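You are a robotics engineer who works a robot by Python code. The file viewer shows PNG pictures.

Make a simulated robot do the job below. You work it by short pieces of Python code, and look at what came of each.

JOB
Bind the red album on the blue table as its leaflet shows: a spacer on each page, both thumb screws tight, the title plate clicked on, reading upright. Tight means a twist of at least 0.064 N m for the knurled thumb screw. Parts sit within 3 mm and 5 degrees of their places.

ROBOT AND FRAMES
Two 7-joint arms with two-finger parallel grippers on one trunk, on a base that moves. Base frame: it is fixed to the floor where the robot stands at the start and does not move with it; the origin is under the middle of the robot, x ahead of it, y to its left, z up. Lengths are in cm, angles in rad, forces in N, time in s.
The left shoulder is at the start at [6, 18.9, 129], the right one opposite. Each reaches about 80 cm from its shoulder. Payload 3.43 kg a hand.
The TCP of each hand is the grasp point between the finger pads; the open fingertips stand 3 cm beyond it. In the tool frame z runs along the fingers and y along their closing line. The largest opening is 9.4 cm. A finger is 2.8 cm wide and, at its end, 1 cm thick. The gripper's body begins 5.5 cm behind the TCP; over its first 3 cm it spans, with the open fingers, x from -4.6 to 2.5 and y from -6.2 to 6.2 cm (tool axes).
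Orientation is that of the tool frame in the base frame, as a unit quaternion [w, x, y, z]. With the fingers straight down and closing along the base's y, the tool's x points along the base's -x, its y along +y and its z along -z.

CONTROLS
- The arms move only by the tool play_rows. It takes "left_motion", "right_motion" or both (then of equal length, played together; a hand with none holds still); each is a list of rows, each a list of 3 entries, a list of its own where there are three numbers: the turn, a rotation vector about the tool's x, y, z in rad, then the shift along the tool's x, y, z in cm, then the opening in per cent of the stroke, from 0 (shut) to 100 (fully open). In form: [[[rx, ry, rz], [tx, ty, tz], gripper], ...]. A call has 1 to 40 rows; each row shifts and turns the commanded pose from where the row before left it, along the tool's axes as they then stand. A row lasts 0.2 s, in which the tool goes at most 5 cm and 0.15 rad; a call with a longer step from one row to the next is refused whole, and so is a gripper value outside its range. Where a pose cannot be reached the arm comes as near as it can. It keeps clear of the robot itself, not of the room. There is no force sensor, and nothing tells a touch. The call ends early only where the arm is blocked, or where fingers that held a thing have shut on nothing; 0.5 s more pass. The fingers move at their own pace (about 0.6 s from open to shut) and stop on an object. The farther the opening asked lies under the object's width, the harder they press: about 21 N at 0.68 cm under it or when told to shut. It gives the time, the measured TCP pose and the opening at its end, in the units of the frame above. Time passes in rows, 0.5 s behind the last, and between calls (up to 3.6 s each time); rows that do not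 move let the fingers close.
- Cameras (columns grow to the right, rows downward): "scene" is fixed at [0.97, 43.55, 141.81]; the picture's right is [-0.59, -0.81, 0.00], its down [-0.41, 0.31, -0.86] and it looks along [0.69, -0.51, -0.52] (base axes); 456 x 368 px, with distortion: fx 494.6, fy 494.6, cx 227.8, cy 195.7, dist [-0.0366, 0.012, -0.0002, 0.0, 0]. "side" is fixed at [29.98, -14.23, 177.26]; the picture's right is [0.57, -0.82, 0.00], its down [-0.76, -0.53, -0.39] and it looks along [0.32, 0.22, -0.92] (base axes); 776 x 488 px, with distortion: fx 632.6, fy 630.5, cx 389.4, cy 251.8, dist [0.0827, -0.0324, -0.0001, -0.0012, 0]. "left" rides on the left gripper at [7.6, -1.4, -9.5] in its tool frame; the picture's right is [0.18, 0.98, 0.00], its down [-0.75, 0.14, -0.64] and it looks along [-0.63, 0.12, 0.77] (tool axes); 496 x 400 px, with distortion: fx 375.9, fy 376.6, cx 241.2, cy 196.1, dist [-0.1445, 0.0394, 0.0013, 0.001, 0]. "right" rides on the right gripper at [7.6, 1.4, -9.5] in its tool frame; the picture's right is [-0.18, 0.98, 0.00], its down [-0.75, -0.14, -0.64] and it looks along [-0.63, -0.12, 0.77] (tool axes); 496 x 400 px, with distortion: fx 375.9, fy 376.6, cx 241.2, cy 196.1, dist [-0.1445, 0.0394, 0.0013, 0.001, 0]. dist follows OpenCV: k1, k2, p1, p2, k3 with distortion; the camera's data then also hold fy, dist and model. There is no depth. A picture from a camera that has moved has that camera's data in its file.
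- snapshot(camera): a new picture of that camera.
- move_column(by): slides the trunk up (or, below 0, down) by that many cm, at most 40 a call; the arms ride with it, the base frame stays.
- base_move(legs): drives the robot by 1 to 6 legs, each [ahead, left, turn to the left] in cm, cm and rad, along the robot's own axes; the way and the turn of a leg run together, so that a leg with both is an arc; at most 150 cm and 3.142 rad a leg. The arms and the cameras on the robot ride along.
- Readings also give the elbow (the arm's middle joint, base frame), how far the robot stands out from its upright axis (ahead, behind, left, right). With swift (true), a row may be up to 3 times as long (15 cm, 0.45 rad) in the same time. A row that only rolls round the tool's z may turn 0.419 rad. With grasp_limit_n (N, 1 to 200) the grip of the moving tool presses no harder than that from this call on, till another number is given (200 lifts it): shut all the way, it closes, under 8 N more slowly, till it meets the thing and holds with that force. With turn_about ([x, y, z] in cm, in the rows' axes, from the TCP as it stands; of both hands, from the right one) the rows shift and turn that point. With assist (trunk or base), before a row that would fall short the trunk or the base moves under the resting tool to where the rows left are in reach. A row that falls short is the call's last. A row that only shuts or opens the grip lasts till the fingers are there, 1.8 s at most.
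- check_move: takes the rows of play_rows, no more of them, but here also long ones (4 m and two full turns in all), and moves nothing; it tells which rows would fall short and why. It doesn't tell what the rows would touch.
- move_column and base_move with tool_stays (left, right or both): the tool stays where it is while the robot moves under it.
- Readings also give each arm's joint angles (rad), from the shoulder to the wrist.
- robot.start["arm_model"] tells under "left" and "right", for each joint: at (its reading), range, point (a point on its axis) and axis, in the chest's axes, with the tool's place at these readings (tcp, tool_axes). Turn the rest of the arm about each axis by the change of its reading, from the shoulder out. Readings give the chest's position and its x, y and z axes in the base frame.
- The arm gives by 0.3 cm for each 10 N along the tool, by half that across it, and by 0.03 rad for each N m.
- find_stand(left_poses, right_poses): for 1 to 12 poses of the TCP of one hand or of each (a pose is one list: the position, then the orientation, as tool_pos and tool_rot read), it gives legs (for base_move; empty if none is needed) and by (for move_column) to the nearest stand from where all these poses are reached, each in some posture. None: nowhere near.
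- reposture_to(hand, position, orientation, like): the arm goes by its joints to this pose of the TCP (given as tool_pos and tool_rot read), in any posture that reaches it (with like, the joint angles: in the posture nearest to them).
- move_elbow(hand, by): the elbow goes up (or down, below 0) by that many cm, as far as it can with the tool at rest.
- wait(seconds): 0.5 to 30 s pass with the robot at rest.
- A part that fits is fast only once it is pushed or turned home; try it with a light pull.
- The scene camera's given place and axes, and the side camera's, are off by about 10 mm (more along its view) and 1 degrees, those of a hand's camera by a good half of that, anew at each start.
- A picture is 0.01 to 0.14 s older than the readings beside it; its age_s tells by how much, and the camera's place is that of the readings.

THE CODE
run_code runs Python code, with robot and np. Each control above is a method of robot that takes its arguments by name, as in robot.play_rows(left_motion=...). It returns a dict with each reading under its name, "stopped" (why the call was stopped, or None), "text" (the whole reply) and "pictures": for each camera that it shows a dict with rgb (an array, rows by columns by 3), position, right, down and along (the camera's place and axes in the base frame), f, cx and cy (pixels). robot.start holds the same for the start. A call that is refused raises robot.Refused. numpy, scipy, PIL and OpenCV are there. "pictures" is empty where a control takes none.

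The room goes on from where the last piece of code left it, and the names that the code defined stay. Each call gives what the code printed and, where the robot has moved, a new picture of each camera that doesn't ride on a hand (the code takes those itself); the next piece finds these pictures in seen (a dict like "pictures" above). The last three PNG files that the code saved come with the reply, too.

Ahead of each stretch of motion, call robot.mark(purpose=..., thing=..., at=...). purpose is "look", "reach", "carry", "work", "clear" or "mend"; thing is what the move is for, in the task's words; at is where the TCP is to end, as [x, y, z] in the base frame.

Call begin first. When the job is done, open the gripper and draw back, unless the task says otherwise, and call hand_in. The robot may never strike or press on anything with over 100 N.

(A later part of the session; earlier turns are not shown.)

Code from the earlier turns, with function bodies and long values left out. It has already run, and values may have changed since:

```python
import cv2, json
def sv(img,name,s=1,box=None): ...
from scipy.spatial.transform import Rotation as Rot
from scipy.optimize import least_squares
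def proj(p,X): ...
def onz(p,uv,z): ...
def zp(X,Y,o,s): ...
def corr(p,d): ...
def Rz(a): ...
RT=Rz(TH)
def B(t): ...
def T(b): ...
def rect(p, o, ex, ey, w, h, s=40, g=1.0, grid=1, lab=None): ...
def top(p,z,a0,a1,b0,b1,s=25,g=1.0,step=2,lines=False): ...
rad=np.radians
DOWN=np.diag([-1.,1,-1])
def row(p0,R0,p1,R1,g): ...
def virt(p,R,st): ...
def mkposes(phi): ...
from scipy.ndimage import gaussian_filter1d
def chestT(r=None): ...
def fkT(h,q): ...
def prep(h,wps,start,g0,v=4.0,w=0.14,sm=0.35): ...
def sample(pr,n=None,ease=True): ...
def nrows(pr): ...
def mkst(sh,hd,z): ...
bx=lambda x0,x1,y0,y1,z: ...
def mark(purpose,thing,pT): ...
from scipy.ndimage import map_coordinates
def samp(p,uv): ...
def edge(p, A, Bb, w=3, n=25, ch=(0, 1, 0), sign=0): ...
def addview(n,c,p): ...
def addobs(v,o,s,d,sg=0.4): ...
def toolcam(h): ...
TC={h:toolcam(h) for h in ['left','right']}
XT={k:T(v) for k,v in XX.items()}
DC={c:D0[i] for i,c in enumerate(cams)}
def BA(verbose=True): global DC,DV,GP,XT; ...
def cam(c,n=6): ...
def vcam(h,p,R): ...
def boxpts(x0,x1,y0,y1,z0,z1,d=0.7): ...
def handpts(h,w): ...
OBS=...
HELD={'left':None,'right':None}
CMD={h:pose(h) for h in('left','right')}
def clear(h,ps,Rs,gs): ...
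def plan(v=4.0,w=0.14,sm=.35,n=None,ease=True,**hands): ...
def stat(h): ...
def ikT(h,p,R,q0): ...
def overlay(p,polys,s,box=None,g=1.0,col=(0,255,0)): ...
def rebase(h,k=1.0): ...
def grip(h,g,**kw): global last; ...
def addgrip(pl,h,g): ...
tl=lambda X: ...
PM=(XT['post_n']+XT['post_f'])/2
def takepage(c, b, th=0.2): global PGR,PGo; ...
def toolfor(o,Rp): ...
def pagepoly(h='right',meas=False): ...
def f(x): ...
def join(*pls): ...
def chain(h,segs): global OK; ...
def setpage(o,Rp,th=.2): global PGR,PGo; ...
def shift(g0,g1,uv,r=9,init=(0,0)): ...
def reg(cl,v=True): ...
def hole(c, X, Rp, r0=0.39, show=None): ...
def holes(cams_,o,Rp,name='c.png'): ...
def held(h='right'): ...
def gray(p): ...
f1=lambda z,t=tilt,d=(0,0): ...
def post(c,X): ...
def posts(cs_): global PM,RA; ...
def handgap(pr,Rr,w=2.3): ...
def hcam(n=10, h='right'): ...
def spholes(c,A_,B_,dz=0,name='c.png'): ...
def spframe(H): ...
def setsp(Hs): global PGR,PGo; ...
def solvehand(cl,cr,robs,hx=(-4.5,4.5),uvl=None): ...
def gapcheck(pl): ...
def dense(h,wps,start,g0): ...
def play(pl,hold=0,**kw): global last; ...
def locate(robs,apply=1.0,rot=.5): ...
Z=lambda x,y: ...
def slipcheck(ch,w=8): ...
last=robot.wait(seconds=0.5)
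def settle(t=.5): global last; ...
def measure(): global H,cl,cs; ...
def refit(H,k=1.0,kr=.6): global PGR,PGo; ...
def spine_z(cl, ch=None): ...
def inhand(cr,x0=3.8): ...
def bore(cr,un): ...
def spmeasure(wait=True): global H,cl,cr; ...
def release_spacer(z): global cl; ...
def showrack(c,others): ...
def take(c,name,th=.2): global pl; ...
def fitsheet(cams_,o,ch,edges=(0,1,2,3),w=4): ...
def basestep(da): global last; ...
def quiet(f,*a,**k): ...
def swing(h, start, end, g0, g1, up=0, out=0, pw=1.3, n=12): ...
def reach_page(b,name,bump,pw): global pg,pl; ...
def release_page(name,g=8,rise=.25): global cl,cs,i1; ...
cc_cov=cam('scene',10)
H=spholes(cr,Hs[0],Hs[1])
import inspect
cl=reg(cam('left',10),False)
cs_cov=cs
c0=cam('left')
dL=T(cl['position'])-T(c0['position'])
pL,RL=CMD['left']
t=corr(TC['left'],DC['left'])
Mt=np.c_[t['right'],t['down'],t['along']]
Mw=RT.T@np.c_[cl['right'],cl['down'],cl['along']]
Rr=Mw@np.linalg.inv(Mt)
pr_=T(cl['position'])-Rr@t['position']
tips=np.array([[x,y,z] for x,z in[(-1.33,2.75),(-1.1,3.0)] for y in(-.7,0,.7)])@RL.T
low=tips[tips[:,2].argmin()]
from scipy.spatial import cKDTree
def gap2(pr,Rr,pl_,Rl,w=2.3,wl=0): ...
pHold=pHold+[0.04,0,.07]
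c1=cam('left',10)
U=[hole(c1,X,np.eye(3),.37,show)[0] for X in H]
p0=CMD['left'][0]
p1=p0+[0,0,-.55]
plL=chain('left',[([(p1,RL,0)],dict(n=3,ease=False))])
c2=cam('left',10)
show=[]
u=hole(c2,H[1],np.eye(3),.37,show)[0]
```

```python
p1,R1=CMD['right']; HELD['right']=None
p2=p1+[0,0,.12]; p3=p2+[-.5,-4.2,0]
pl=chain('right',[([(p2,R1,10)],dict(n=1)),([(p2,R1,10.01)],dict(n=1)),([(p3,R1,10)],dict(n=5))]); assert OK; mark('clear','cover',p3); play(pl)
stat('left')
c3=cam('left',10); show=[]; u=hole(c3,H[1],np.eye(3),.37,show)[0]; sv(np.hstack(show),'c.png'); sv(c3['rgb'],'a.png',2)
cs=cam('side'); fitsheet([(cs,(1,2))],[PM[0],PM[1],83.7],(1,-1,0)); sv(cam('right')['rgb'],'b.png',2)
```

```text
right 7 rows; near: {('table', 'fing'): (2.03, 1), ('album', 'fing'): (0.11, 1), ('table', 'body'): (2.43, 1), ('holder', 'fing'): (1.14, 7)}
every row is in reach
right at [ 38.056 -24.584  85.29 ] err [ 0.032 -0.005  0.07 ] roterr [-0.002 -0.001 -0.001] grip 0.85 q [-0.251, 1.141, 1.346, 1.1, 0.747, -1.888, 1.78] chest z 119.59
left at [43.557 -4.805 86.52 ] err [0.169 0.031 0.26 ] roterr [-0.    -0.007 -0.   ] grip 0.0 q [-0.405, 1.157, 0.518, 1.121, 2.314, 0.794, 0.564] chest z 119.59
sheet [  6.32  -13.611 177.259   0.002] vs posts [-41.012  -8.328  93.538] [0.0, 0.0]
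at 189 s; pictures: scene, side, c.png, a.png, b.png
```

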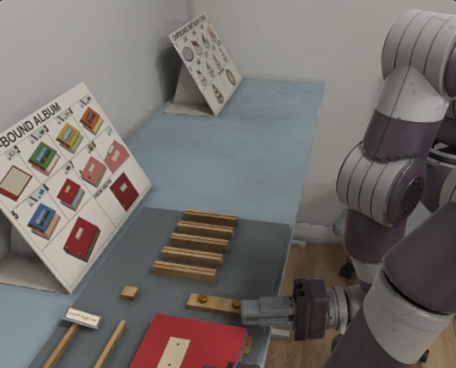

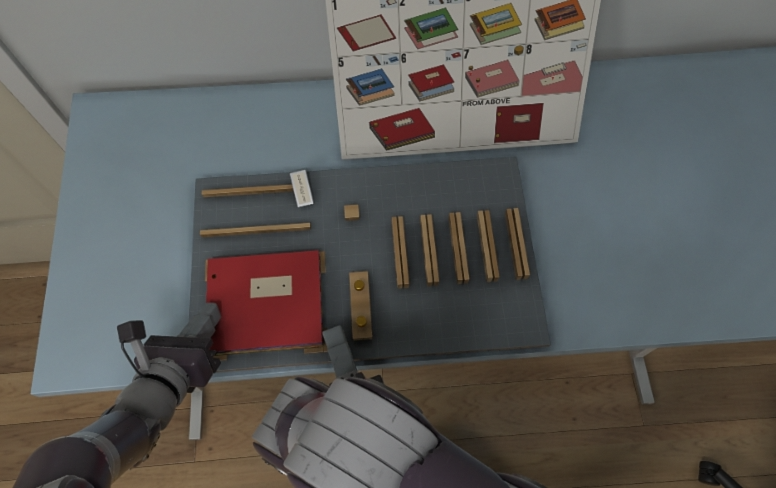

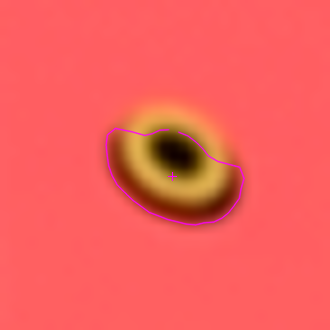

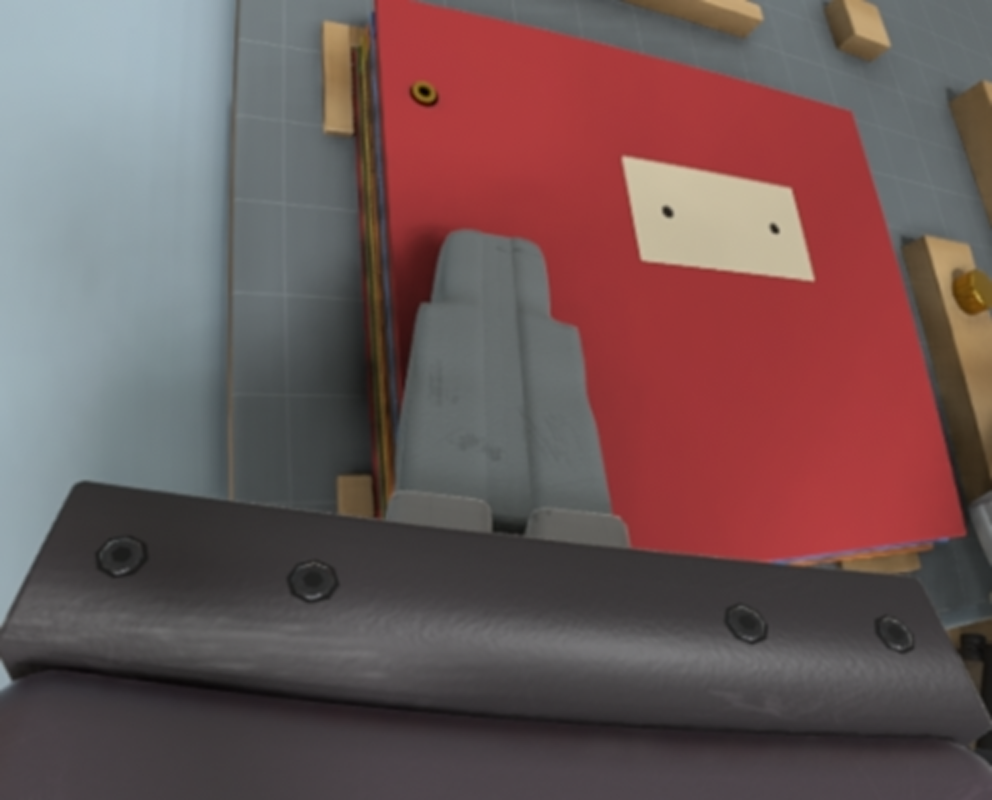

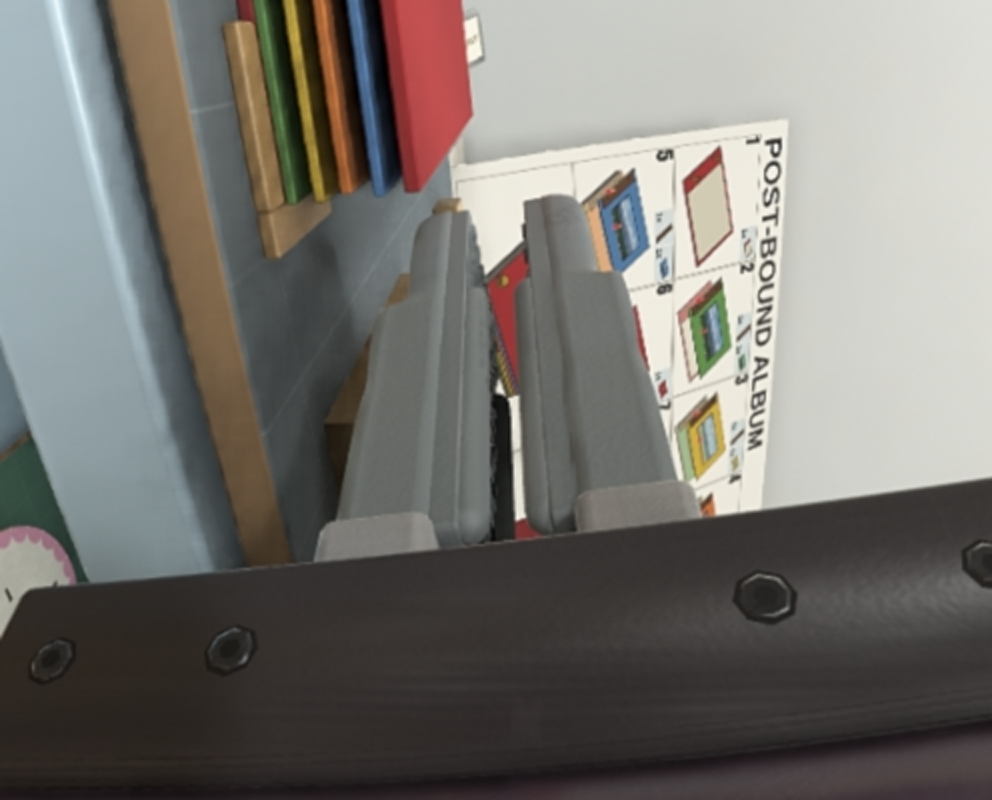

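```python
HL=np.vstack(list(handpts('left',0).values())); print(HL.shape)
rng=np.random.default_rng(0); HLs=HL[rng.choice(len(HL),min(len(HL),900),replace=False)]
tL=corr(TC['left'],DC['left']); TG=np.array([XT['post_n'],XT['post_f'],[49.4,-12.2,83.7],[49.4,-16.2,83.7]]); TG2=np.vstack([TG,TG+[0,0,1.6]])
def evalL(p,R):
    X=HLs@R.T+p
    over=X[:,0]>35.0
    tc=(X[over,2].min()-81.1) if over.any() else 9
    cl_=9
    for P_ in TG[:2]:
        r=np.linalg.norm(X[:,:2]-P_[:2],axis=1); z=X[:,2]
        for rr,z0 in((11.6,94.8),(6.5,92),(3.2,83)):
            cl_=min(cl_,np.hypot(np.maximum(r-rr,0),np.maximum(z0-z,0)).min())
    uv=proj(tL,(TG2-p)@R); C_=p+R@tL['position']; d=TG-C_; D=np.linalg.norm(d,axis=1); el=np.degrees(np.arcsin(-d[:,2]/D))
    fr=((TG2-C_)@(R@tL['along'])>5).all()
    vis=fr&(uv[:,0]>15)&(uv[:,0]<481)&(uv[:,1]>15)&(uv[:,1]<228+uv[:,0]*.125)&~((uv[:,0]>190)&(uv[:,0]<318)&(uv[:,1]>100))
    return tc,cl_,vis,D,el,C_,uv
pL,RL=CMD['left']; qL=np.array(last['left_joint angles']); res=[]
for i in range(40000):
    yaw=rng.uniform(-80,20); pit=rng.uniform(-5,50); rol=rng.uniform(-130,130)
    z=np.array([np.cos(rad(yaw))*np.cos(rad(pit)),np.sin(rad(yaw))*np.cos(rad(pit)),-np.sin(rad(pit))]); x=np.array([0,0,1.])-z*z[2]; x/=np.linalg.norm(x)
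    R=np.c_[x,np.cross(z,x),z]@Rz(rad(rol)); p=rng.uniform([28,-12,83],[50,12,90])
    C_=p+R@tL['position']
    if C_[2]>93 or C_[2]<86.5: continue
    tc,cl_,vis,D,el,C_,uv=evalL(p,R)
    if tc>1.5 and cl_>2 and vis.all() and el[0]<26: res.append((D[:2].sum()+8*Rot.from_matrix(R@RL.T).magnitude()+.3*el[0],p,R,(yaw,pit,rol),D,el,C_))
res.sort(key=lambda r:r[0]); print(len(res))
for r in res[:25]:
    s=ikT('left',r[1],r[2],qL); print(round(r[0],1),r[1].round(1),np.round(r[3]),'D',r[4].round(1),'el',r[5].round(),'cam',r[6].round(1),s[0].round(2),round(s[1],2),round(s[2],2))
```

```text
(1170, 3)
332
65.5 [36.8  5.2 84.5] [-25.  -0. -24.] D [25.  30.8 34.1 37.3] el [18. 14. 13. 12.] cam [29.3 14.2 91.4] [-0.13  1.2   1.29  0.03  2.02  0.96  0.97] 6.57 0.0
66.2 [36.2  3.8 84.6] [ -0.   6. -40.] D [24.  30.9 33.2 36.1] el [18. 14. 13. 12.] cam [26.3 10.5 91.1] [-0.24  1.09  1.54  0.03  2.59  0.96  0.94] 1.92 0.0
67.3 [32.7 -5.2 84.8] [-32.  -4.  19.] D [22.5 30.8 30.5 32.3] el [23. 17. 17. 16.] cam [22.8 -0.1 92.5] [-0.3   0.94  1.66  0.03  2.1   0.96  0.11] 8.41 0.0
68.1 [41.9  8.9 85.4] [-60.  38. -85.] D [27.3 28.1 34.3 38.1] el [16. 15. 13. 11.] cam [44.7 20.9 91.1] [-0.12  1.68 -0.22  0.89  1.06  0.96  2.35] 4.4 0.0
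68.1 [30.4 -5.4 83.1] [-44.  -4.  18.] D [23.3 31.7 31.8 33.7] el [17. 13. 13. 12.] cam [21.7  1.6 90.7] [-0.26  0.95  1.66  0.03  1.89  0.96  0.17] 10.61 0.0
68.3 [31.4 -1.3 84.1] [ -5.  19. -57.] D [24.4 32.1 33.5 36. ] el [16. 12. 11. 11.] cam [23.1  7.4 90.4] [-0.28  0.78  1.66  0.42  2.53  0.96  1.18] 1.21 0.0
68.3 [ 36.2 -10.8  86. ] [-5. -2. 46.] D [22.  29.8 26.1 26. ] el [24. 17. 20. 20.] cam [ 25.  -14.7  92.6] [-0.6   1.    1.66  0.03  2.86  0.96 -0.68] 4.84 0.0
68.8 [30.5 -3.9 83.2] [ 14.  25. -37.] D [23.5 31.8 31.6 33.4] el [23. 17. 17. 16.] cam [22.   0.6 92.8] [-0.4   0.69  1.66  0.62  2.86  0.95  0.78] 3.65 0.0
68.9 [47.7  8.1 89.6] [ -74.   12. -112.] D [27.7 26.5 33.4 37.3] el [7. 7. 6. 5.] cam [51.3 20.9 87.2] [-0.18  1.66 -0.22  0.88  1.32  0.96  2.73] 13.5 0.0
69.0 [30.5 -0.1 83.6] [-11.  -3. -24.] D [26.  33.9 35.  37.3] el [14. 11. 10. 10.] cam [20.8  7.  90. ] [-0.22  1.02  1.66  0.03  2.36  0.96  0.73] 7.47 0.0
69.4 [33.1  1.7 85.7] [-3. -4. -9.] D [25.  32.8 33.6 35.9] el [22. 16. 16. 15.] cam [22.2  5.3 92.9] [-0.26  0.99  1.66  0.03  2.56  0.96  0.41] 6.2 0.0
69.5 [30.2 -1.5 83.1] [-11.  28. -75.] D [24.7 32.4 34.  36.6] el [11.  8.  8.  7.] cam [22.9  8.6 88.5] [-0.23  0.78  1.41  0.8   2.41  0.96  1.43] 0.0 0.0
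70.0 [31.7 -6.4 83.3] [ 12.  38. -76.] D [22.5 31.1 30.8 32.6] el [16. 12. 12. 11.] cam [21.9  0.2 90.1] [-0.65  0.94  0.78  1.48  0.14 -0.97 -1.81] 0.0 0.88
70.4 [ 30.7 -10.1  83.3] [19. -1. -9.] D [25.  33.5 30.7 31.2] el [17. 13. 14. 14.] cam [ 19.6 -10.8  91. ] [-0.51  1.09  1.66  0.03  2.86  0.96  0.31] 11.04 0.0
70.4 [31.1 -3.4 85.5] [  1.  26. -59.] D [24.1 32.  32.7 34.9] el [22. 16. 16. 15.] cam [22.7  4.5 92.7] [-0.42  0.6   1.58  0.79  2.83  0.96  1.09] 0.0 0.0
70.5 [31.2 -1.2 84.6] [16. -4. -8.] D [24.8 33.3 32.6 34.1] el [19. 14. 15. 14.] cam [19.8 -1.4 91.9] [-0.36  1.05  1.66  0.03  2.86  0.96  0.26] 8.08 0.0
70.7 [31.2  2.4 83.3] [ -1.  33. -53.] D [25.4 32.6 34.6 37.3] el [19. 15. 14. 13.] cam [24.4 10.1 92.1] [-0.24  0.74  1.37  0.83  2.58  0.83  1.05] 0.0 0.13
70.8 [31.6  2.3 84.7] [ -1.  -0. -11.] D [26.  33.9 34.7 36.9] el [20. 15. 15. 14.] cam [21.   5.7 92.5] [-0.23  1.02  1.66  0.03  2.57  0.96  0.43] 5.73 0.0
70.8 [32.   0.9 84.4] [-25.  43. -97.] D [24.5 31.1 33.8 36.8] el [14. 11. 10.  9.] cam [26.8 12.2 89.7] [-0.18  0.84  0.94  1.07  1.89  0.68  2.06] 0.0 0.28
70.9 [31.3  4.2 83.3] [-13.  34. -58.] D [26.4 32.8 35.6 38.6] el [17. 14. 13. 12.] cam [26.2 13.6 91.6] [-0.11  0.82  1.27  0.76  2.11  0.8   1.32] 0.0 0.16
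71.0 [29.1 -3.  83.4] [-12.  -5.   1.] D [26.2 34.7 34.4 36.1] el [16. 12. 12. 12.] cam [18.5  0.9 90.9] [-0.28  1.04  1.66  0.03  2.4   0.96  0.27] 8.9 0.0
71.0 [33.5  3.3 85.1] [-69.  -3.   7.] D [24.8 30.4 33.7 36.9] el [22. 18. 16. 15.] cam [30.1 13.8 93. ] [-0.1   1.52 -0.21  1.5   1.42  0.96  0.19] 15.09 0.0
71.0 [ 31.8 -11.   83.8] [-41.  -3.  45.] D [23.5 32.2 30.1 31. ] el [16. 12. 13. 12.] cam [20.4 -7.4 90.4] [-0.4   0.97  1.66  0.03  2.05  0.96 -0.35] 8.67 0.0
71.1 [29.6 -4.8 83.6] [-12.  -4.  14.] D [25.5 34.2 33.  34.4] el [17. 13. 13. 13.] cam [18.6 -2.9 91.3] [-0.34  1.05  1.66  0.03  2.47  0.96  0.01] 8.7 0.0
71.2 [42.1 11.  85.4] [-41.  24. -62.] D [29.3 31.3 37.  40.8] el [16. 15. 13. 12.] cam [40.9 22.8 92. ] [-0.06  1.74 -0.21  0.91  1.44  0.96  1.85] 3.27 0.0
at 189 s; pictures: none, as the robot has not moved
```

```python
def Rypr(yaw,pit,rol):
    z=np.array([np.cos(rad(yaw))*np.cos(rad(pit)),np.sin(rad(yaw))*np.cos(rad(pit)),-np.sin(rad(pit))]); x=np.array([0,0,1.])-z*z[2]; x/=np.linalg.norm(x)
    return np.c_[x,np.cross(z,x),z]@Rz(rad(rol))
res=[]
import time; t0=time.time()
while time.time()-t0<25:
    v=rng.uniform([-75,28,-140],[20,70,-50]); R=Rypr(*v); C_=rng.uniform([22,0,86.5],[52,20,90.5]); p=C_-R@tL['position']
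    if p[2]<82 or (p[2]<84 and p[0]>35): continue
    tc,cl_,vis,D,el,C_,uv=evalL(p,R)
    if tc>1.4 and cl_>2 and vis.all() and el[0]<17: res.append((D[:2].sum()+3*Rot.from_matrix(R@RL.T).magnitude()+.3*el[0],p,R,v,D,el,C_,tc,cl_))
res.sort(key=lambda r:r[0]); print(len(res)); k=0
for r in res[:120]:
    s=ikT('left',r[1],r[2],qL)
    if s[1]<.1:
        print(round(r[0],1),r[1].round(1),np.round(r[3]),'D',r[4].round(1),'el',r[5].round(),'cam',r[6].round(1),round(r[7],1),round(r[8],1),s[0].round(2),round(s[2],2)); k+=1
        if k>20: break
```

```text
631
57.5 [32.3 -5.  83.9] [ -23.   38. -102.] D [21.  28.8 30.2 32.8] el [11.  8.  8.  7.] cam [25.8  6.2 87.8] 1.6 2.6 [-0.32  0.74  1.24  0.92  2.17  0.74  2.03] 0.22
58.9 [31.6 -8.  82.9] [ -5.  40. -86.] D [21.  29.5 29.6 31.6] el [14. 10. 10.  9.] cam [23.4  1.1 88.7] 9 3.5 [-0.54  0.67  1.34  0.98  2.86  0.73  1.56] 0.01
59.1 [31.5 -4.  84.1] [ -27.   39. -104.] D [21.9 29.5 31.2 33.9] el [11.  8.  8.  7.] cam [25.7  7.6 88. ] 9 2.7 [-0.26  0.81  1.04  1.09  2.06  0.78  2.05] 0.18
59.5 [31.9 -5.7 82.5] [ -6.  39. -95.] D [21.8 30.2 30.8 33. ] el [10.  7.  7.  6.] cam [23.1  3.4 87.3] 9 3.9 [-0.46  0.7   1.34  0.93  2.73  0.72  1.74] 0.13
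59.8 [31.9 -8.  82.7] [  -4.   46. -101.] D [21.3 29.9 29.8 31.7] el [12.  8.  8.  8.] cam [22.8  0.6 88. ] 9 2.8 [-0.56  0.65  1.29  1.    2.85  0.57  1.85] 0.02
59.8 [31.2 -3.4 82.5] [-16.  40. -88.] D [22.3 30.1 31.6 34.2] el [11.  8.  8.  8.] cam [24.7  7.1 88.2] 9 4.3 [-0.32  0.73  1.29  0.91  2.33  0.71  1.74] 0.25
60.1 [32.5 -6.  84.1] [ -5.  36. -95.] D [21.7 30.1 30.6 32.7] el [12.  9.  9.  8.] cam [23.3  3.  88.3] 1.6 2.7 [-0.47  0.66  1.36  0.94  2.76  0.78  1.73] 0.1
60.2 [32.2 -6.7 83.4] [  0.  34. -89.] D [21.9 30.5 30.6 32.6] el [11.  8.  8.  7.] cam [22.4  1.6 87.9] 1.4 3.8 [-0.54  0.9   0.95  1.32 -0.16 -1.01 -1.59] 0.71
60.2 [31.6 -2.6 83. ] [ -24.   45. -104.] D [22.5 30.  31.9 34.6] el [11.  8.  7.  7.] cam [25.5  8.4 87.8] 9 2.8 [-0.28  0.81  1.02  1.07  2.08  0.66  2.1 ] 0.3
60.3 [32.3 -0.8 84.4] [ -36.   37. -113.] D [23.2 30.  32.6 35.7] el [8. 6. 6. 5.] cam [27.2 11.5 87. ] 2.0 2.4 [-0.16  1.    0.74  1.15  1.76  0.84  2.29] 0.12
60.5 [30.7 -4.6 83.8] [ -20.   33. -100.] D [22.8 30.8 32.  34.5] el [8. 6. 6. 5.] cam [23.5  6.4 87. ] 9 4.2 [-0.28  0.73  1.32  0.91  2.26  0.86  1.91] 0.1
60.5 [31.2 -8.6 84.3] [-10.  41. -98.] D [21.5 30.  30.1 32. ] el [14. 10. 10. 10.] cam [23.   1.  89.1] 9 2.7 [-0.52  0.6   1.33  1.05  2.7   0.71  1.79] 0.16
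60.9 [31.7 -4.  83. ] [ -3.  37. -76.] D [22.3 30.4 31.3 33.7] el [15. 11. 11. 10.] cam [23.9  4.9 89.5] 9 3.8 [-0.42  0.69  1.36  0.92  2.75  0.78  1.41] 0.11
60.9 [32.7  1.1 84.9] [ -47.   39. -121.] D [23.9 29.9 33.3 36.5] el [8. 6. 6. 5.] cam [29.2 14.1 87. ] 2.3 2.2 [-0.11  1.33  0.1   1.4   1.46  0.89  2.51] 0.07
61.0 [31.8 -5.9 83.3] [ -4.  41. -94.] D [22.1 30.5 30.9 33.1] el [12.  9.  9.  8.] cam [22.9  2.9 88.5] 9 3.1 [-0.49  0.65  1.32  0.99  2.79  0.69  1.73] 0.07
61.0 [32.2 -0.6 84.6] [ -37.   38. -117.] D [23.5 30.3 33.  36. ] el [8. 6. 6. 5.] cam [26.9 11.7 87. ] 9 2.3 [-0.15  1.12  0.46  1.35  1.77  0.85  2.3 ] 0.11
61.0 [31.9 -4.4 83.8] [ -9.  44. -89.] D [22.  29.9 31.  33.4] el [17. 12. 12. 11.] cam [24.6  5.2 90. ] 9 2.3 [-0.41  0.64  1.29  0.98  2.55  0.61  1.73] 0.31
61.3 [31.7 -6.5 82.6] [  3.  43. -91.] D [22.1 30.7 30.7 32.7] el [12.  9.  9.  8.] cam [22.2  1.3 88.4] 9 3.5 [-0.57  0.85  0.92  1.35 -0.08 -0.81 -1.55] 0.74
61.5 [30.7 -5.7 85.1] [ -25.   36. -118.] D [22.8 31.  31.9 34.3] el [8. 6. 6. 5.] cam [22.8  5.1 86.9] 9 2.3 [-0.3   0.69  1.25  1.01  2.17  0.83  2.26] 0.13
61.5 [32.1 -2.4 85.1] [-18.  33. -91.] D [23.  30.4 32.2 35. ] el [14. 10. 10.  9.] cam [25.3  8.6 89.2] 2.8 2.7 [-0.25  0.72  1.31  0.87  2.22  0.84  1.82] 0.12
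61.7 [31.7 -3.9 83.3] [ -12.   39. -105.] D [23.1 31.2 32.2 34.6] el [8. 6. 6. 6.] cam [22.8  5.7 87.1] 9 3.1 [-0.36  0.69  1.3   0.94  2.47  0.72  1.99] 0.24
at 189 s; pictures: none, as the robot has not moved
```

```python
def RD(deg): return Rz(rad(deg-180))@DOWN   # fingers down, tool x at this heading
pP,RP=np.array([31.8,-2.5,84.7]),Rypr(-26,38,-101); print(evalL(pP,RP)); print(ikT('left',pP,RP,qL))
OBS['album']=(39.6,55,-21.9,-4,80,83.72); OBS.pop('posts',None)
hv=XT['screw_n']+[0,0,4.5]; p0,R0=CMD['right']
for bump in ([0,0,4],[0,0,7],[2,0,9],[4,0,8]):
    pl,s=quiet(chain,'right',[([(p0+[1,0,5],R0,15),(hv+[0,0,2.2],RD(250),32,'j',bump),(hv,RD(250),32)],dict(sm=.6,w=.135))]); print(bump,s)
n=len(pl['right'][0]); pL,RL=CMD['left']
plL=chain('left',[([(pL+[0,0,2.2],RL,0),(pL+[-6,2,2],Rypr(-23,35,-55),0),(pP,RP,0)],dict(sm=.5,w=.12))]); print(plL['left'][1])
```

```text
(9, np.float64(2.444264362952376), array([ True,  True,  True,  True,  True,  True,  True,  True]), array([22.709, 30.02 , 32.059, 34.844]), array([12.467,  9.395,  8.832,  8.121]), array([25.94 ,  9.088, 88.622]), array([[354.168,  88.519],
       [419.589,  29.973],
       [367.778, 113.257],
       [351.619, 143.687],
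       [377.465, 104.027],
       [439.4  ,  41.768],
       [384.205, 124.547],
       [366.239, 154.231]]))
(array([-0.229,  0.813,  1.027,  1.083,  2.042,  0.792,  2.011]), np.float64(0.0004369897999102501), np.float64(0.16763060963829834))
[0, 0, 4] right 24 rows; near: {('holder', 'fing'): (1.48, 24), ('album', 'fing'): (-0.17, 12), ('table', 'fing'): (2.23, 11)}
every row is in reach

[0, 0, 7] right 24 rows; near: {('holder', 'fing'): (1.48, 24), ('album', 'fing'): (1.0, 1)}
every row is in reach

[2, 0, 9] right 24 rows; near: {('holder', 'fing'): (1.48, 24), ('album', 'fing'): (1.01, 1)}
every row is in reach

[4, 0, 8] right 24 rows; near: {('holder', 'fing'): (1.48, 24), ('album', 'fing'): (1.0, 1)}
every row is in reach

left 14 rows; near: {('album', 'fing'): (0.49, 1), ('table', 'fing'): (2.12, 12)}
every row is in reach
[[43.389 -4.836 86.26 ]
 [43.037 -4.718 88.003]
 [41.988 -4.369 88.41 ]
 [40.94  -4.02  88.379]
 [39.892 -3.67  88.344]
 [38.844 -3.321 88.309]
 [37.81  -2.992 88.24 ]
 [36.885 -2.814 87.92 ]
 [36.046 -2.755 87.405]
 [35.213 -2.705 86.874]
 [34.381 -2.655 86.344]
 [33.548 -2.605 85.814]
 [32.716 -2.555 85.283]
 [32.091 -2.518 84.886]
 [31.8   -2.5   84.7  ]]
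at 189 s; pictures: scene, side
```

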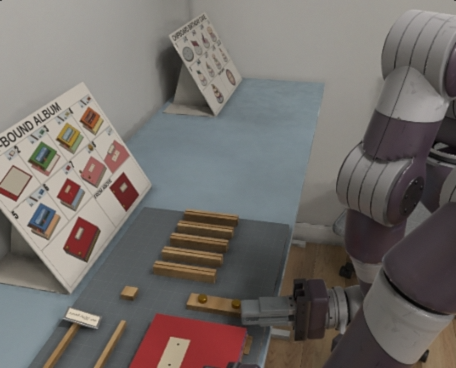

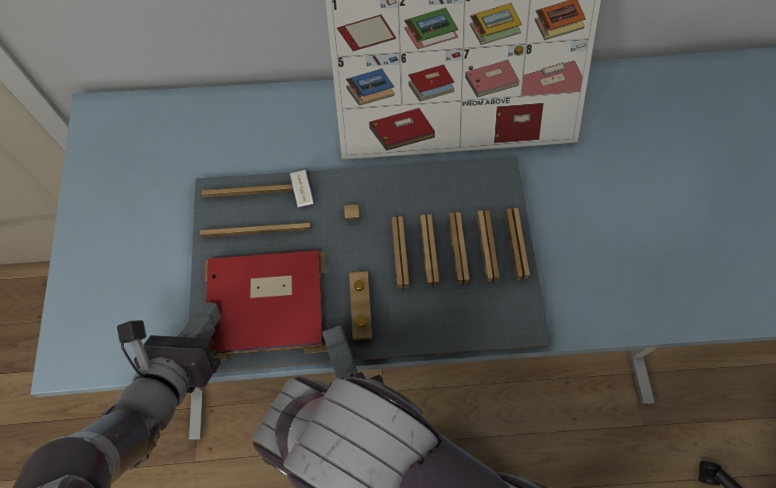

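```python
plL=chain('left',[([(pL+[.1,0,1.2],RL,0)],dict(n=1)),([(pL+[-.5,.2,2.6],RL,0),(pL+[-6,2,2.4],Rypr(-23,35,-55),0),(pP,RP,0)],dict(sm=.5,w=.13))]); assert OK
g=min(gap2(*CMD['right'],p_,R_) for p_,R_ in zip(*plL['left'][1:])); print('gap',g); assert g>4
mark('clear','cover',pP); play(plL); settle()
cl=cam('left',12); cs=cam('side',10)
sv(overlay(cl,[XT['post_n'],XT['post_f']],2.5,None,1.2,(255,0,255)),'a.png'); sv(top(cs,83.7,38,57,-24,-2,40,1.5),'b.png')
```

```text
left 14 rows; near: {('album', 'fing'): (0.24, 1), ('table', 'fing'): (2.17, 12)}
every row is in reach
gap 10.727091035457654
left at [31.782 -2.52  84.79 ] err [-0.018 -0.02   0.09 ] roterr [-0.001  0.002 -0.002] grip 0.0 q [-0.232, 1.059, 0.499, 1.517, 2.162, 0.869, 1.829] chest z 119.59
at 192 s; pictures: scene, side, a.png, b.png
```

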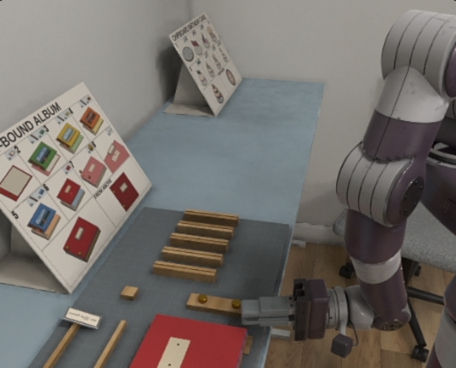

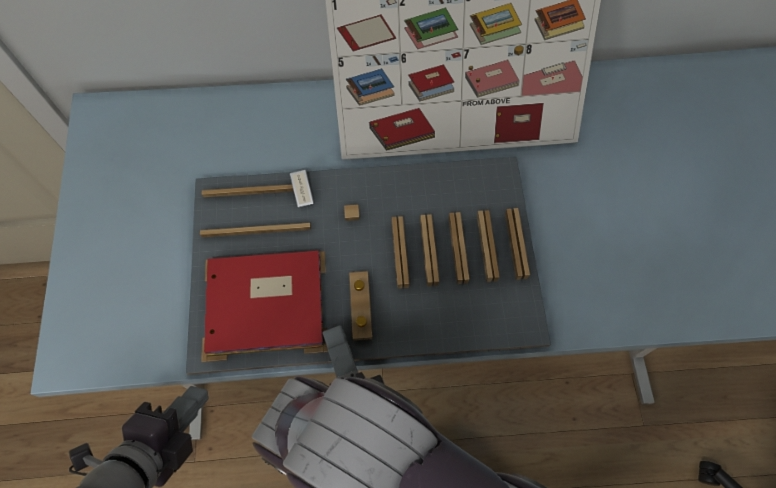

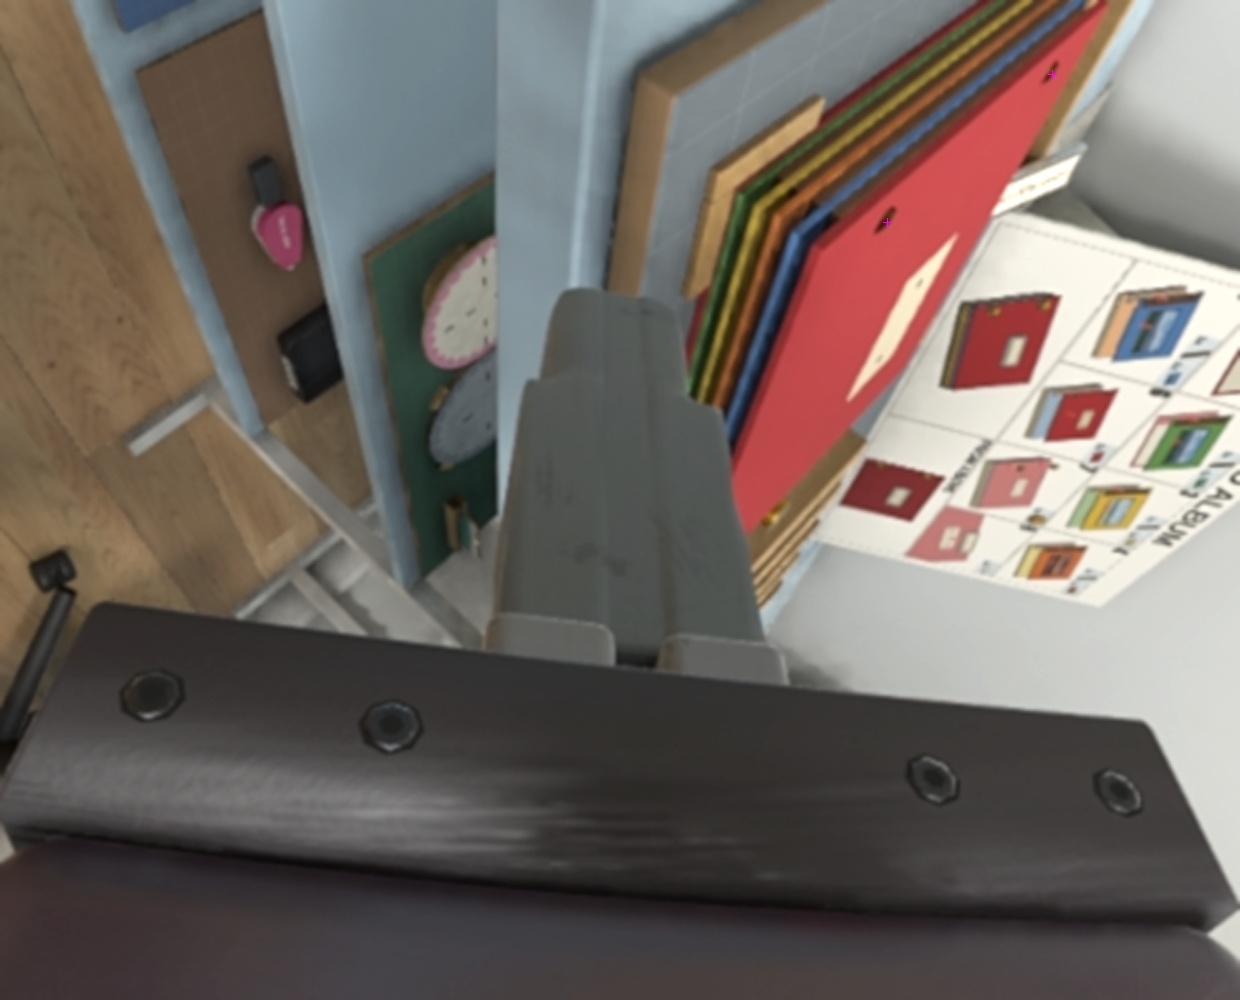

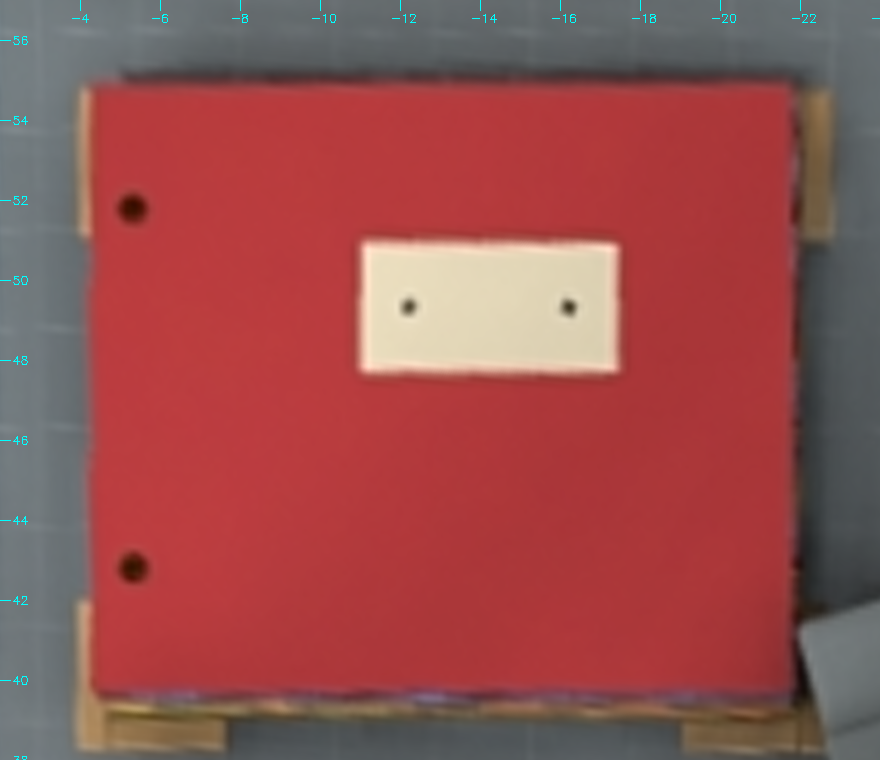

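```python
cl0=cl; cs0=cs; show=[]
for k,X,r0 in(('post_n',XT['post_n'],.36),('post_f',XT['post_f'],.36),('peg_l',[49.35,-12.2,83.66],.21),('peg_r',[49.35,-16.2,83.66],.21)):
    u,r=hole(cs,np.array(X,float),np.eye(3),r0,show); Y=T(onz(cs,u,X[2])); print(k,Y,r)
    if k.startswith('peg'): XT[k]=Y
def sideview(c,X,w=6,h=4.5,s=110,g=1.3,below=1.):
    d=np.array(X)-T(c['position']); ex=np.array([d[1],-d[0],0]); ex/=np.linalg.norm(ex)
    return rect(c,np.array(X)-ex*w/2+[0,0,h-below],ex,[0,0,-1],w,h,s,g)
p0,R0=CMD['right']
pl=chain('right',[([(p0+[1,0,5],R0,15),(hv+[0,0,2.2],RD(250),32,'j',[1,0,7.5]),(hv,RD(250),32)],dict(sm=.6,w=.13))]); assert OK; assert gapcheck(pl)>3
c_=clear('right',*pl['right'][1:],[32]*40); assert min([9]+[v[0] for k,v in c_.items() if v[1]>1])>1.2
mark('reach','thumb screw',XT['screw_n']+[0,0,2.4]); play(pl); settle()
cr=hcam(); sv(overlay(cr,[XT['screw_n'],XT['screw_f']],2.5,None,1.2,(255,0,255)),'a.png')
sv(np.hstack([sideview(cl0,XT['post_n'],h=3,below=2),sideview(cl0,XT['post_f'],h=3,below=2)]),'b.png')
```

```text
post_n [42.785 -5.349 83.72 ] 0.3492672060972271
post_f [51.76  -5.33  83.722] 0.34156610589361663
peg_l [ 49.328 -12.201  83.66 ] 0.1894065371949806
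peg_r [ 49.316 -16.21   83.66 ] 0.18707640159463967
right 25 rows; near: {('holder', 'fing'): (1.48, 25), ('album', 'fing'): (1.0, 1)}
every row is in reach
gap to left hand 9.471772676637226
right at [ 42.902 -27.788  87.47 ] err [0.08  0.147 0.036] roterr [-0.002 -0.001 -0.006] grip 2.93 q [0.339, 0.74, 0.442, 1.81, -0.014, 0.148, -0.831] chest z 119.74
at 198 s; pictures: scene, side, a.png, b.png
```

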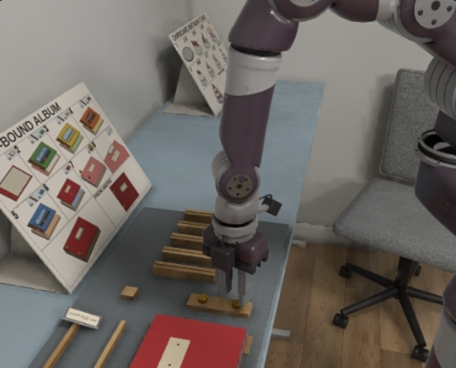

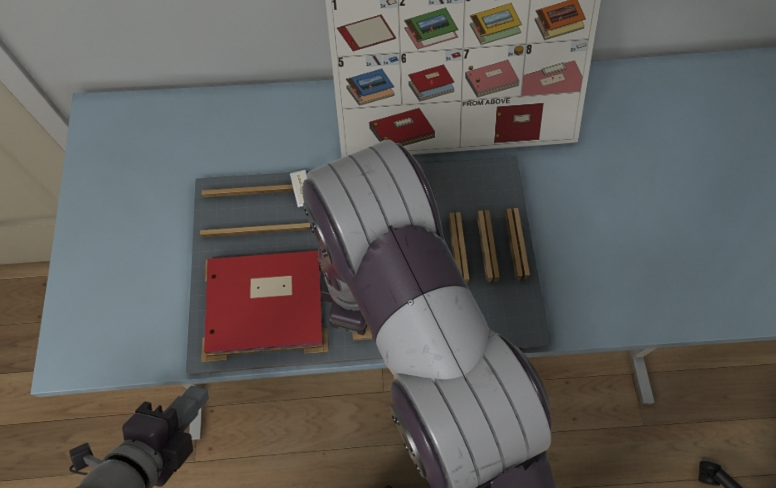

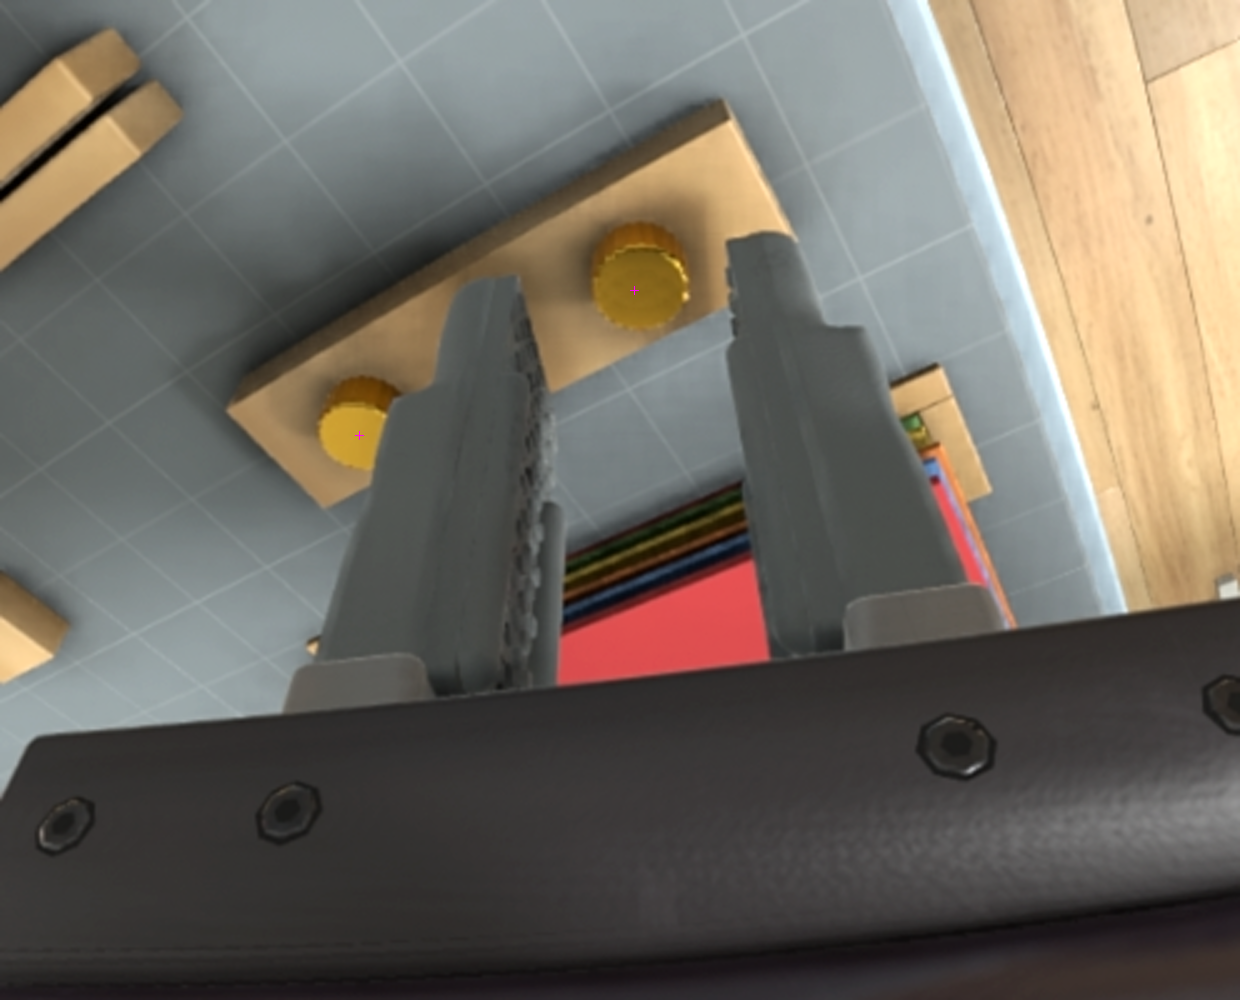

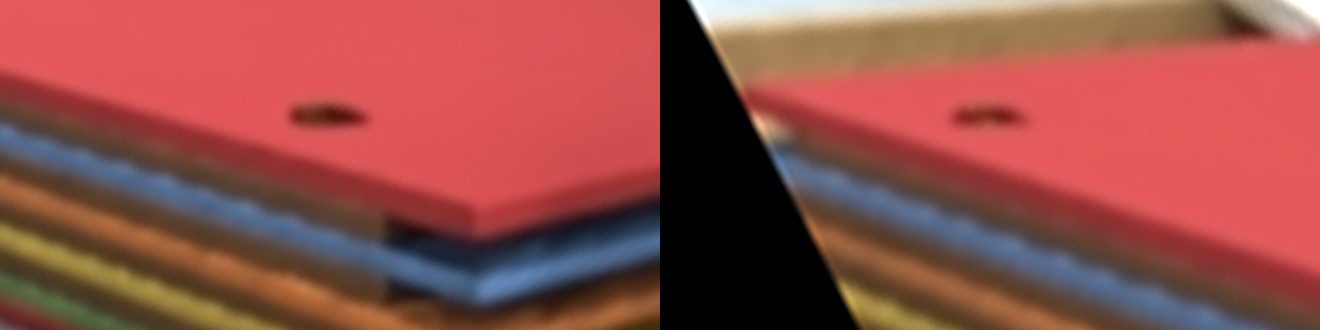

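```python
from scipy.spatial import ConvexHull
def cylsil(c,X,r,h,n=72):
    an=np.linspace(0,2*np.pi,n,endpoint=False); ring=np.c_[r*np.cos(an),r*np.sin(an),0*an]
    uv=proj(c,B(np.vstack([X+ring,X+ring-[0,0,h]]))); return uv[ConvexHull(uv).vertices],ConvexHull(uv).equations
def brass(c):
    f=c['fl'].astype(float); return f[...,2]
def cylpts(c,X,r,h,w=3,keep=None):
    S,E=cylsil(c,X,r,h); S=np.vstack([S,S[:1]]); s=np.r_[0,np.cumsum(np.linalg.norm(np.diff(S,axis=0),axis=1))]; u=np.linspace(0,s[-1],70,endpoint=False)
    P_=np.c_[np.interp(u,s,S[:,0]),np.interp(u,s,S[:,1])]; N=E[(P_@E[:,:2].T+E[:,2]).argmax(1),:2]
    t=np.arange(-w-1,w+1.01,.1); Q=P_[:,None]+t[None,:,None]*N[:,None]; v=map_coordinates(brass(c),[Q[...,1],Q[...,0]],order=3)
    g=gaussian_filter1d(v,5,axis=1,order=1); g[:,:10]=0; g[:,-10:]=0; k=g.argmax(1); ok=g.max(1)>.3*np.median(g.max(1))
    out=(P_+t[k][:,None]*N)[ok]
    return out if keep is None else out[keep(out)]
def cylres(c,X,r,h,P_):
    E=cylsil(c,X,r,h)[1]; return (P_@E[:,:2].T+E[:,2]).max(1)
Xn=T(onz(cr,zp(641,288,(0,0),2.5),82.93)); Xf=T(onz(cr,zp(363,434,(0,0),2.5),82.93)); x=np.r_[Xn[:2],Xf[:2],.8,.8]
for it in range(3):
    Pn=cylpts(cr,np.r_[x[:2],82.93],x[4],x[5]); Pf=cylpts(cr,np.r_[x[2:4],82.93],x[4],x[5],keep=lambda q:q[:,0]<153-(q[:,1]-160)*.3)
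    s=least_squares(lambda y:np.r_[cylres(cr,np.r_[y[:2],82.93],y[4],y[5],Pn),cylres(cr,np.r_[y[2:4],82.93],y[4],y[5],Pf)],x,loss='soft_l1',f_scale=.3); x=s.x
print(x,np.linalg.norm(x[:2]-x[2:4]),np.abs(s.fun).mean())
an=np.linspace(0,2*np.pi,37); ring=lambda X,r:np.array(X)+np.c_[r*np.cos(an),r*np.sin(an),0*an]
sv(overlay(cr,[ring(np.r_[x[i:i+2],82.93-d],x[4]) for i in(0,2) for d in(0,x[5])],6,(110,70,310,200),1.3,(255,0,255)),'a.png')
cc=cam('scene',12); p,R=CMD['right']; w=2.93
sv(overlay(cc,[ring(np.r_[x[i:i+2],82.93-d],x[4]) for i in(0,2) for d in(0,x[5])]+[tl([[-1.33,sg*w/2,0],[-1.33,sg*w/2,3],[1.33,sg*w/2,3],[1.33,sg*w/2,0]]) for sg in(1,-1)],12,(185,265,260,325),1.5,(255,0,255)),'b.png')
```

```text
[ 42.714 -27.945  48.821 -27.939   0.784   0.877] 6.106542385283977 0.6700067045064968
at 198 s; pictures: a.png, b.png
```

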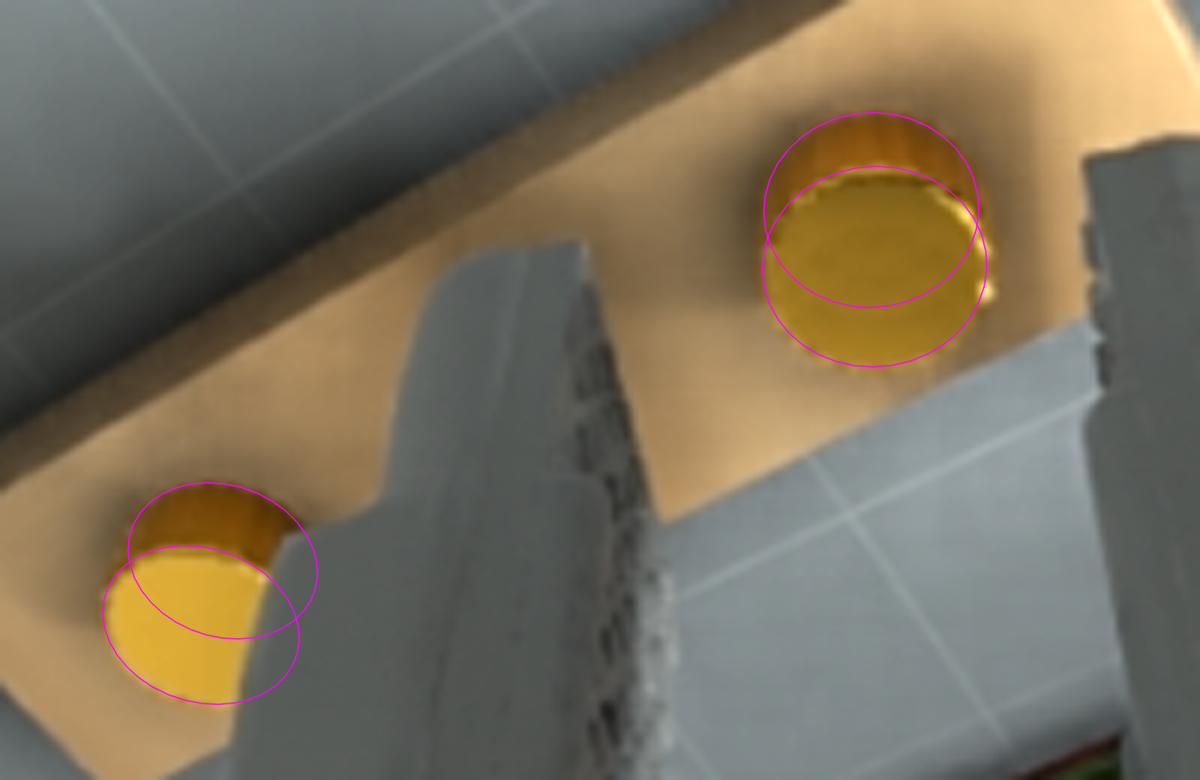

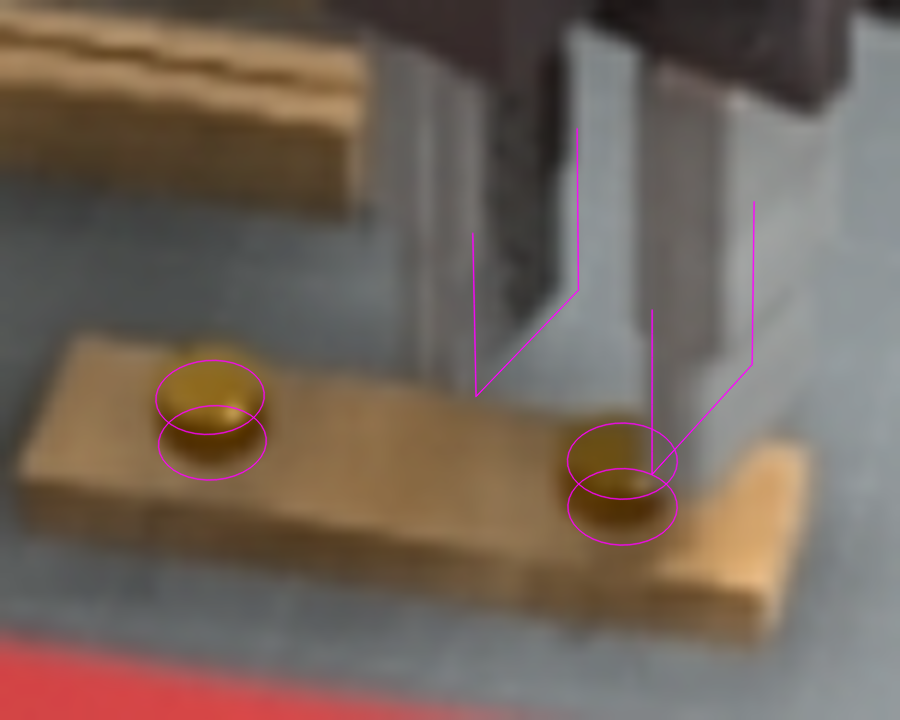

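```python
crm=cr['meas']; x=np.r_[42.8,-27.95,48.8,-27.95,.78,.86,83.1]
kf=lambda q:q[:,0]<150-(q[:,1]-160)*.3
obs=[(crm,0,None),(crm,2,kf),(cs_cov,0,None),(cs_cov,2,None),(cc_cov,0,None),(cc_cov,2,None)]
for it in range(3):
    PP=[cylpts(c,np.r_[x[i:i+2],x[6]],x[4],x[5],2,k) for c,i,k in obs]
    s=least_squares(lambda y:np.concatenate([cylres(c,np.r_[y[i:i+2],y[6]],y[4],y[5],P_) for (c,i,k),P_ in zip(obs,PP)]),x,loss='soft_l1',f_scale=.3); x=s.x
print(x,np.linalg.norm(x[:2]-x[2:4]),[np.median(np.abs(cylres(c,np.r_[x[i:i+2],x[6]],x[4],x[5],P_))).round(2) for (c,i,k),P_ in zip(obs,PP)])
def crop(c,X,polys,rad_=2.,size=330,g=1.4):
    uv=proj(c,B(X))[0]; k=max(8,int(rad_*c['f']/np.linalg.norm(B(X)-c['position']))); a,b=int(np.clip(uv[0],k,c['rgb'].shape[1]-k)),int(np.clip(uv[1],k,c['rgb'].shape[0]-k))
    return cv2.resize(overlay(c,polys,size/(2*k),(a-k,b-k,a+k,b+k),g,(255,0,255)),(size,size))
cl=cam('left',10)
rg=[ring(np.r_[x[i:i+2],x[6]-d],x[4]) for i in(0,2) for d in(0,x[5])]
sv(np.vstack([np.hstack([crop(c,np.r_[x[i:i+2],x[6]],rg) for c in(crm,cs_cov,cc_cov,cl if i else cc)]) for i in(0,2)]),'a.png')
sv(top(crm,81.1,38,54,-36,-23,55,1.3,2,False),'b.png'); sv(top(cs_cov,81.1,38,54,-36,-23,55,2.2,2,False),'c.png')
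```

```text
[ 42.753 -27.962  48.788 -27.979   0.812   0.7    83.002] 6.0351177895284565 [np.float64(0.39), np.float64(0.7), np.float64(0.29), np.float64(0.2), np.float64(0.35), np.float64(0.3)]
at 198 s; pictures: a.png, b.png, c.png
```

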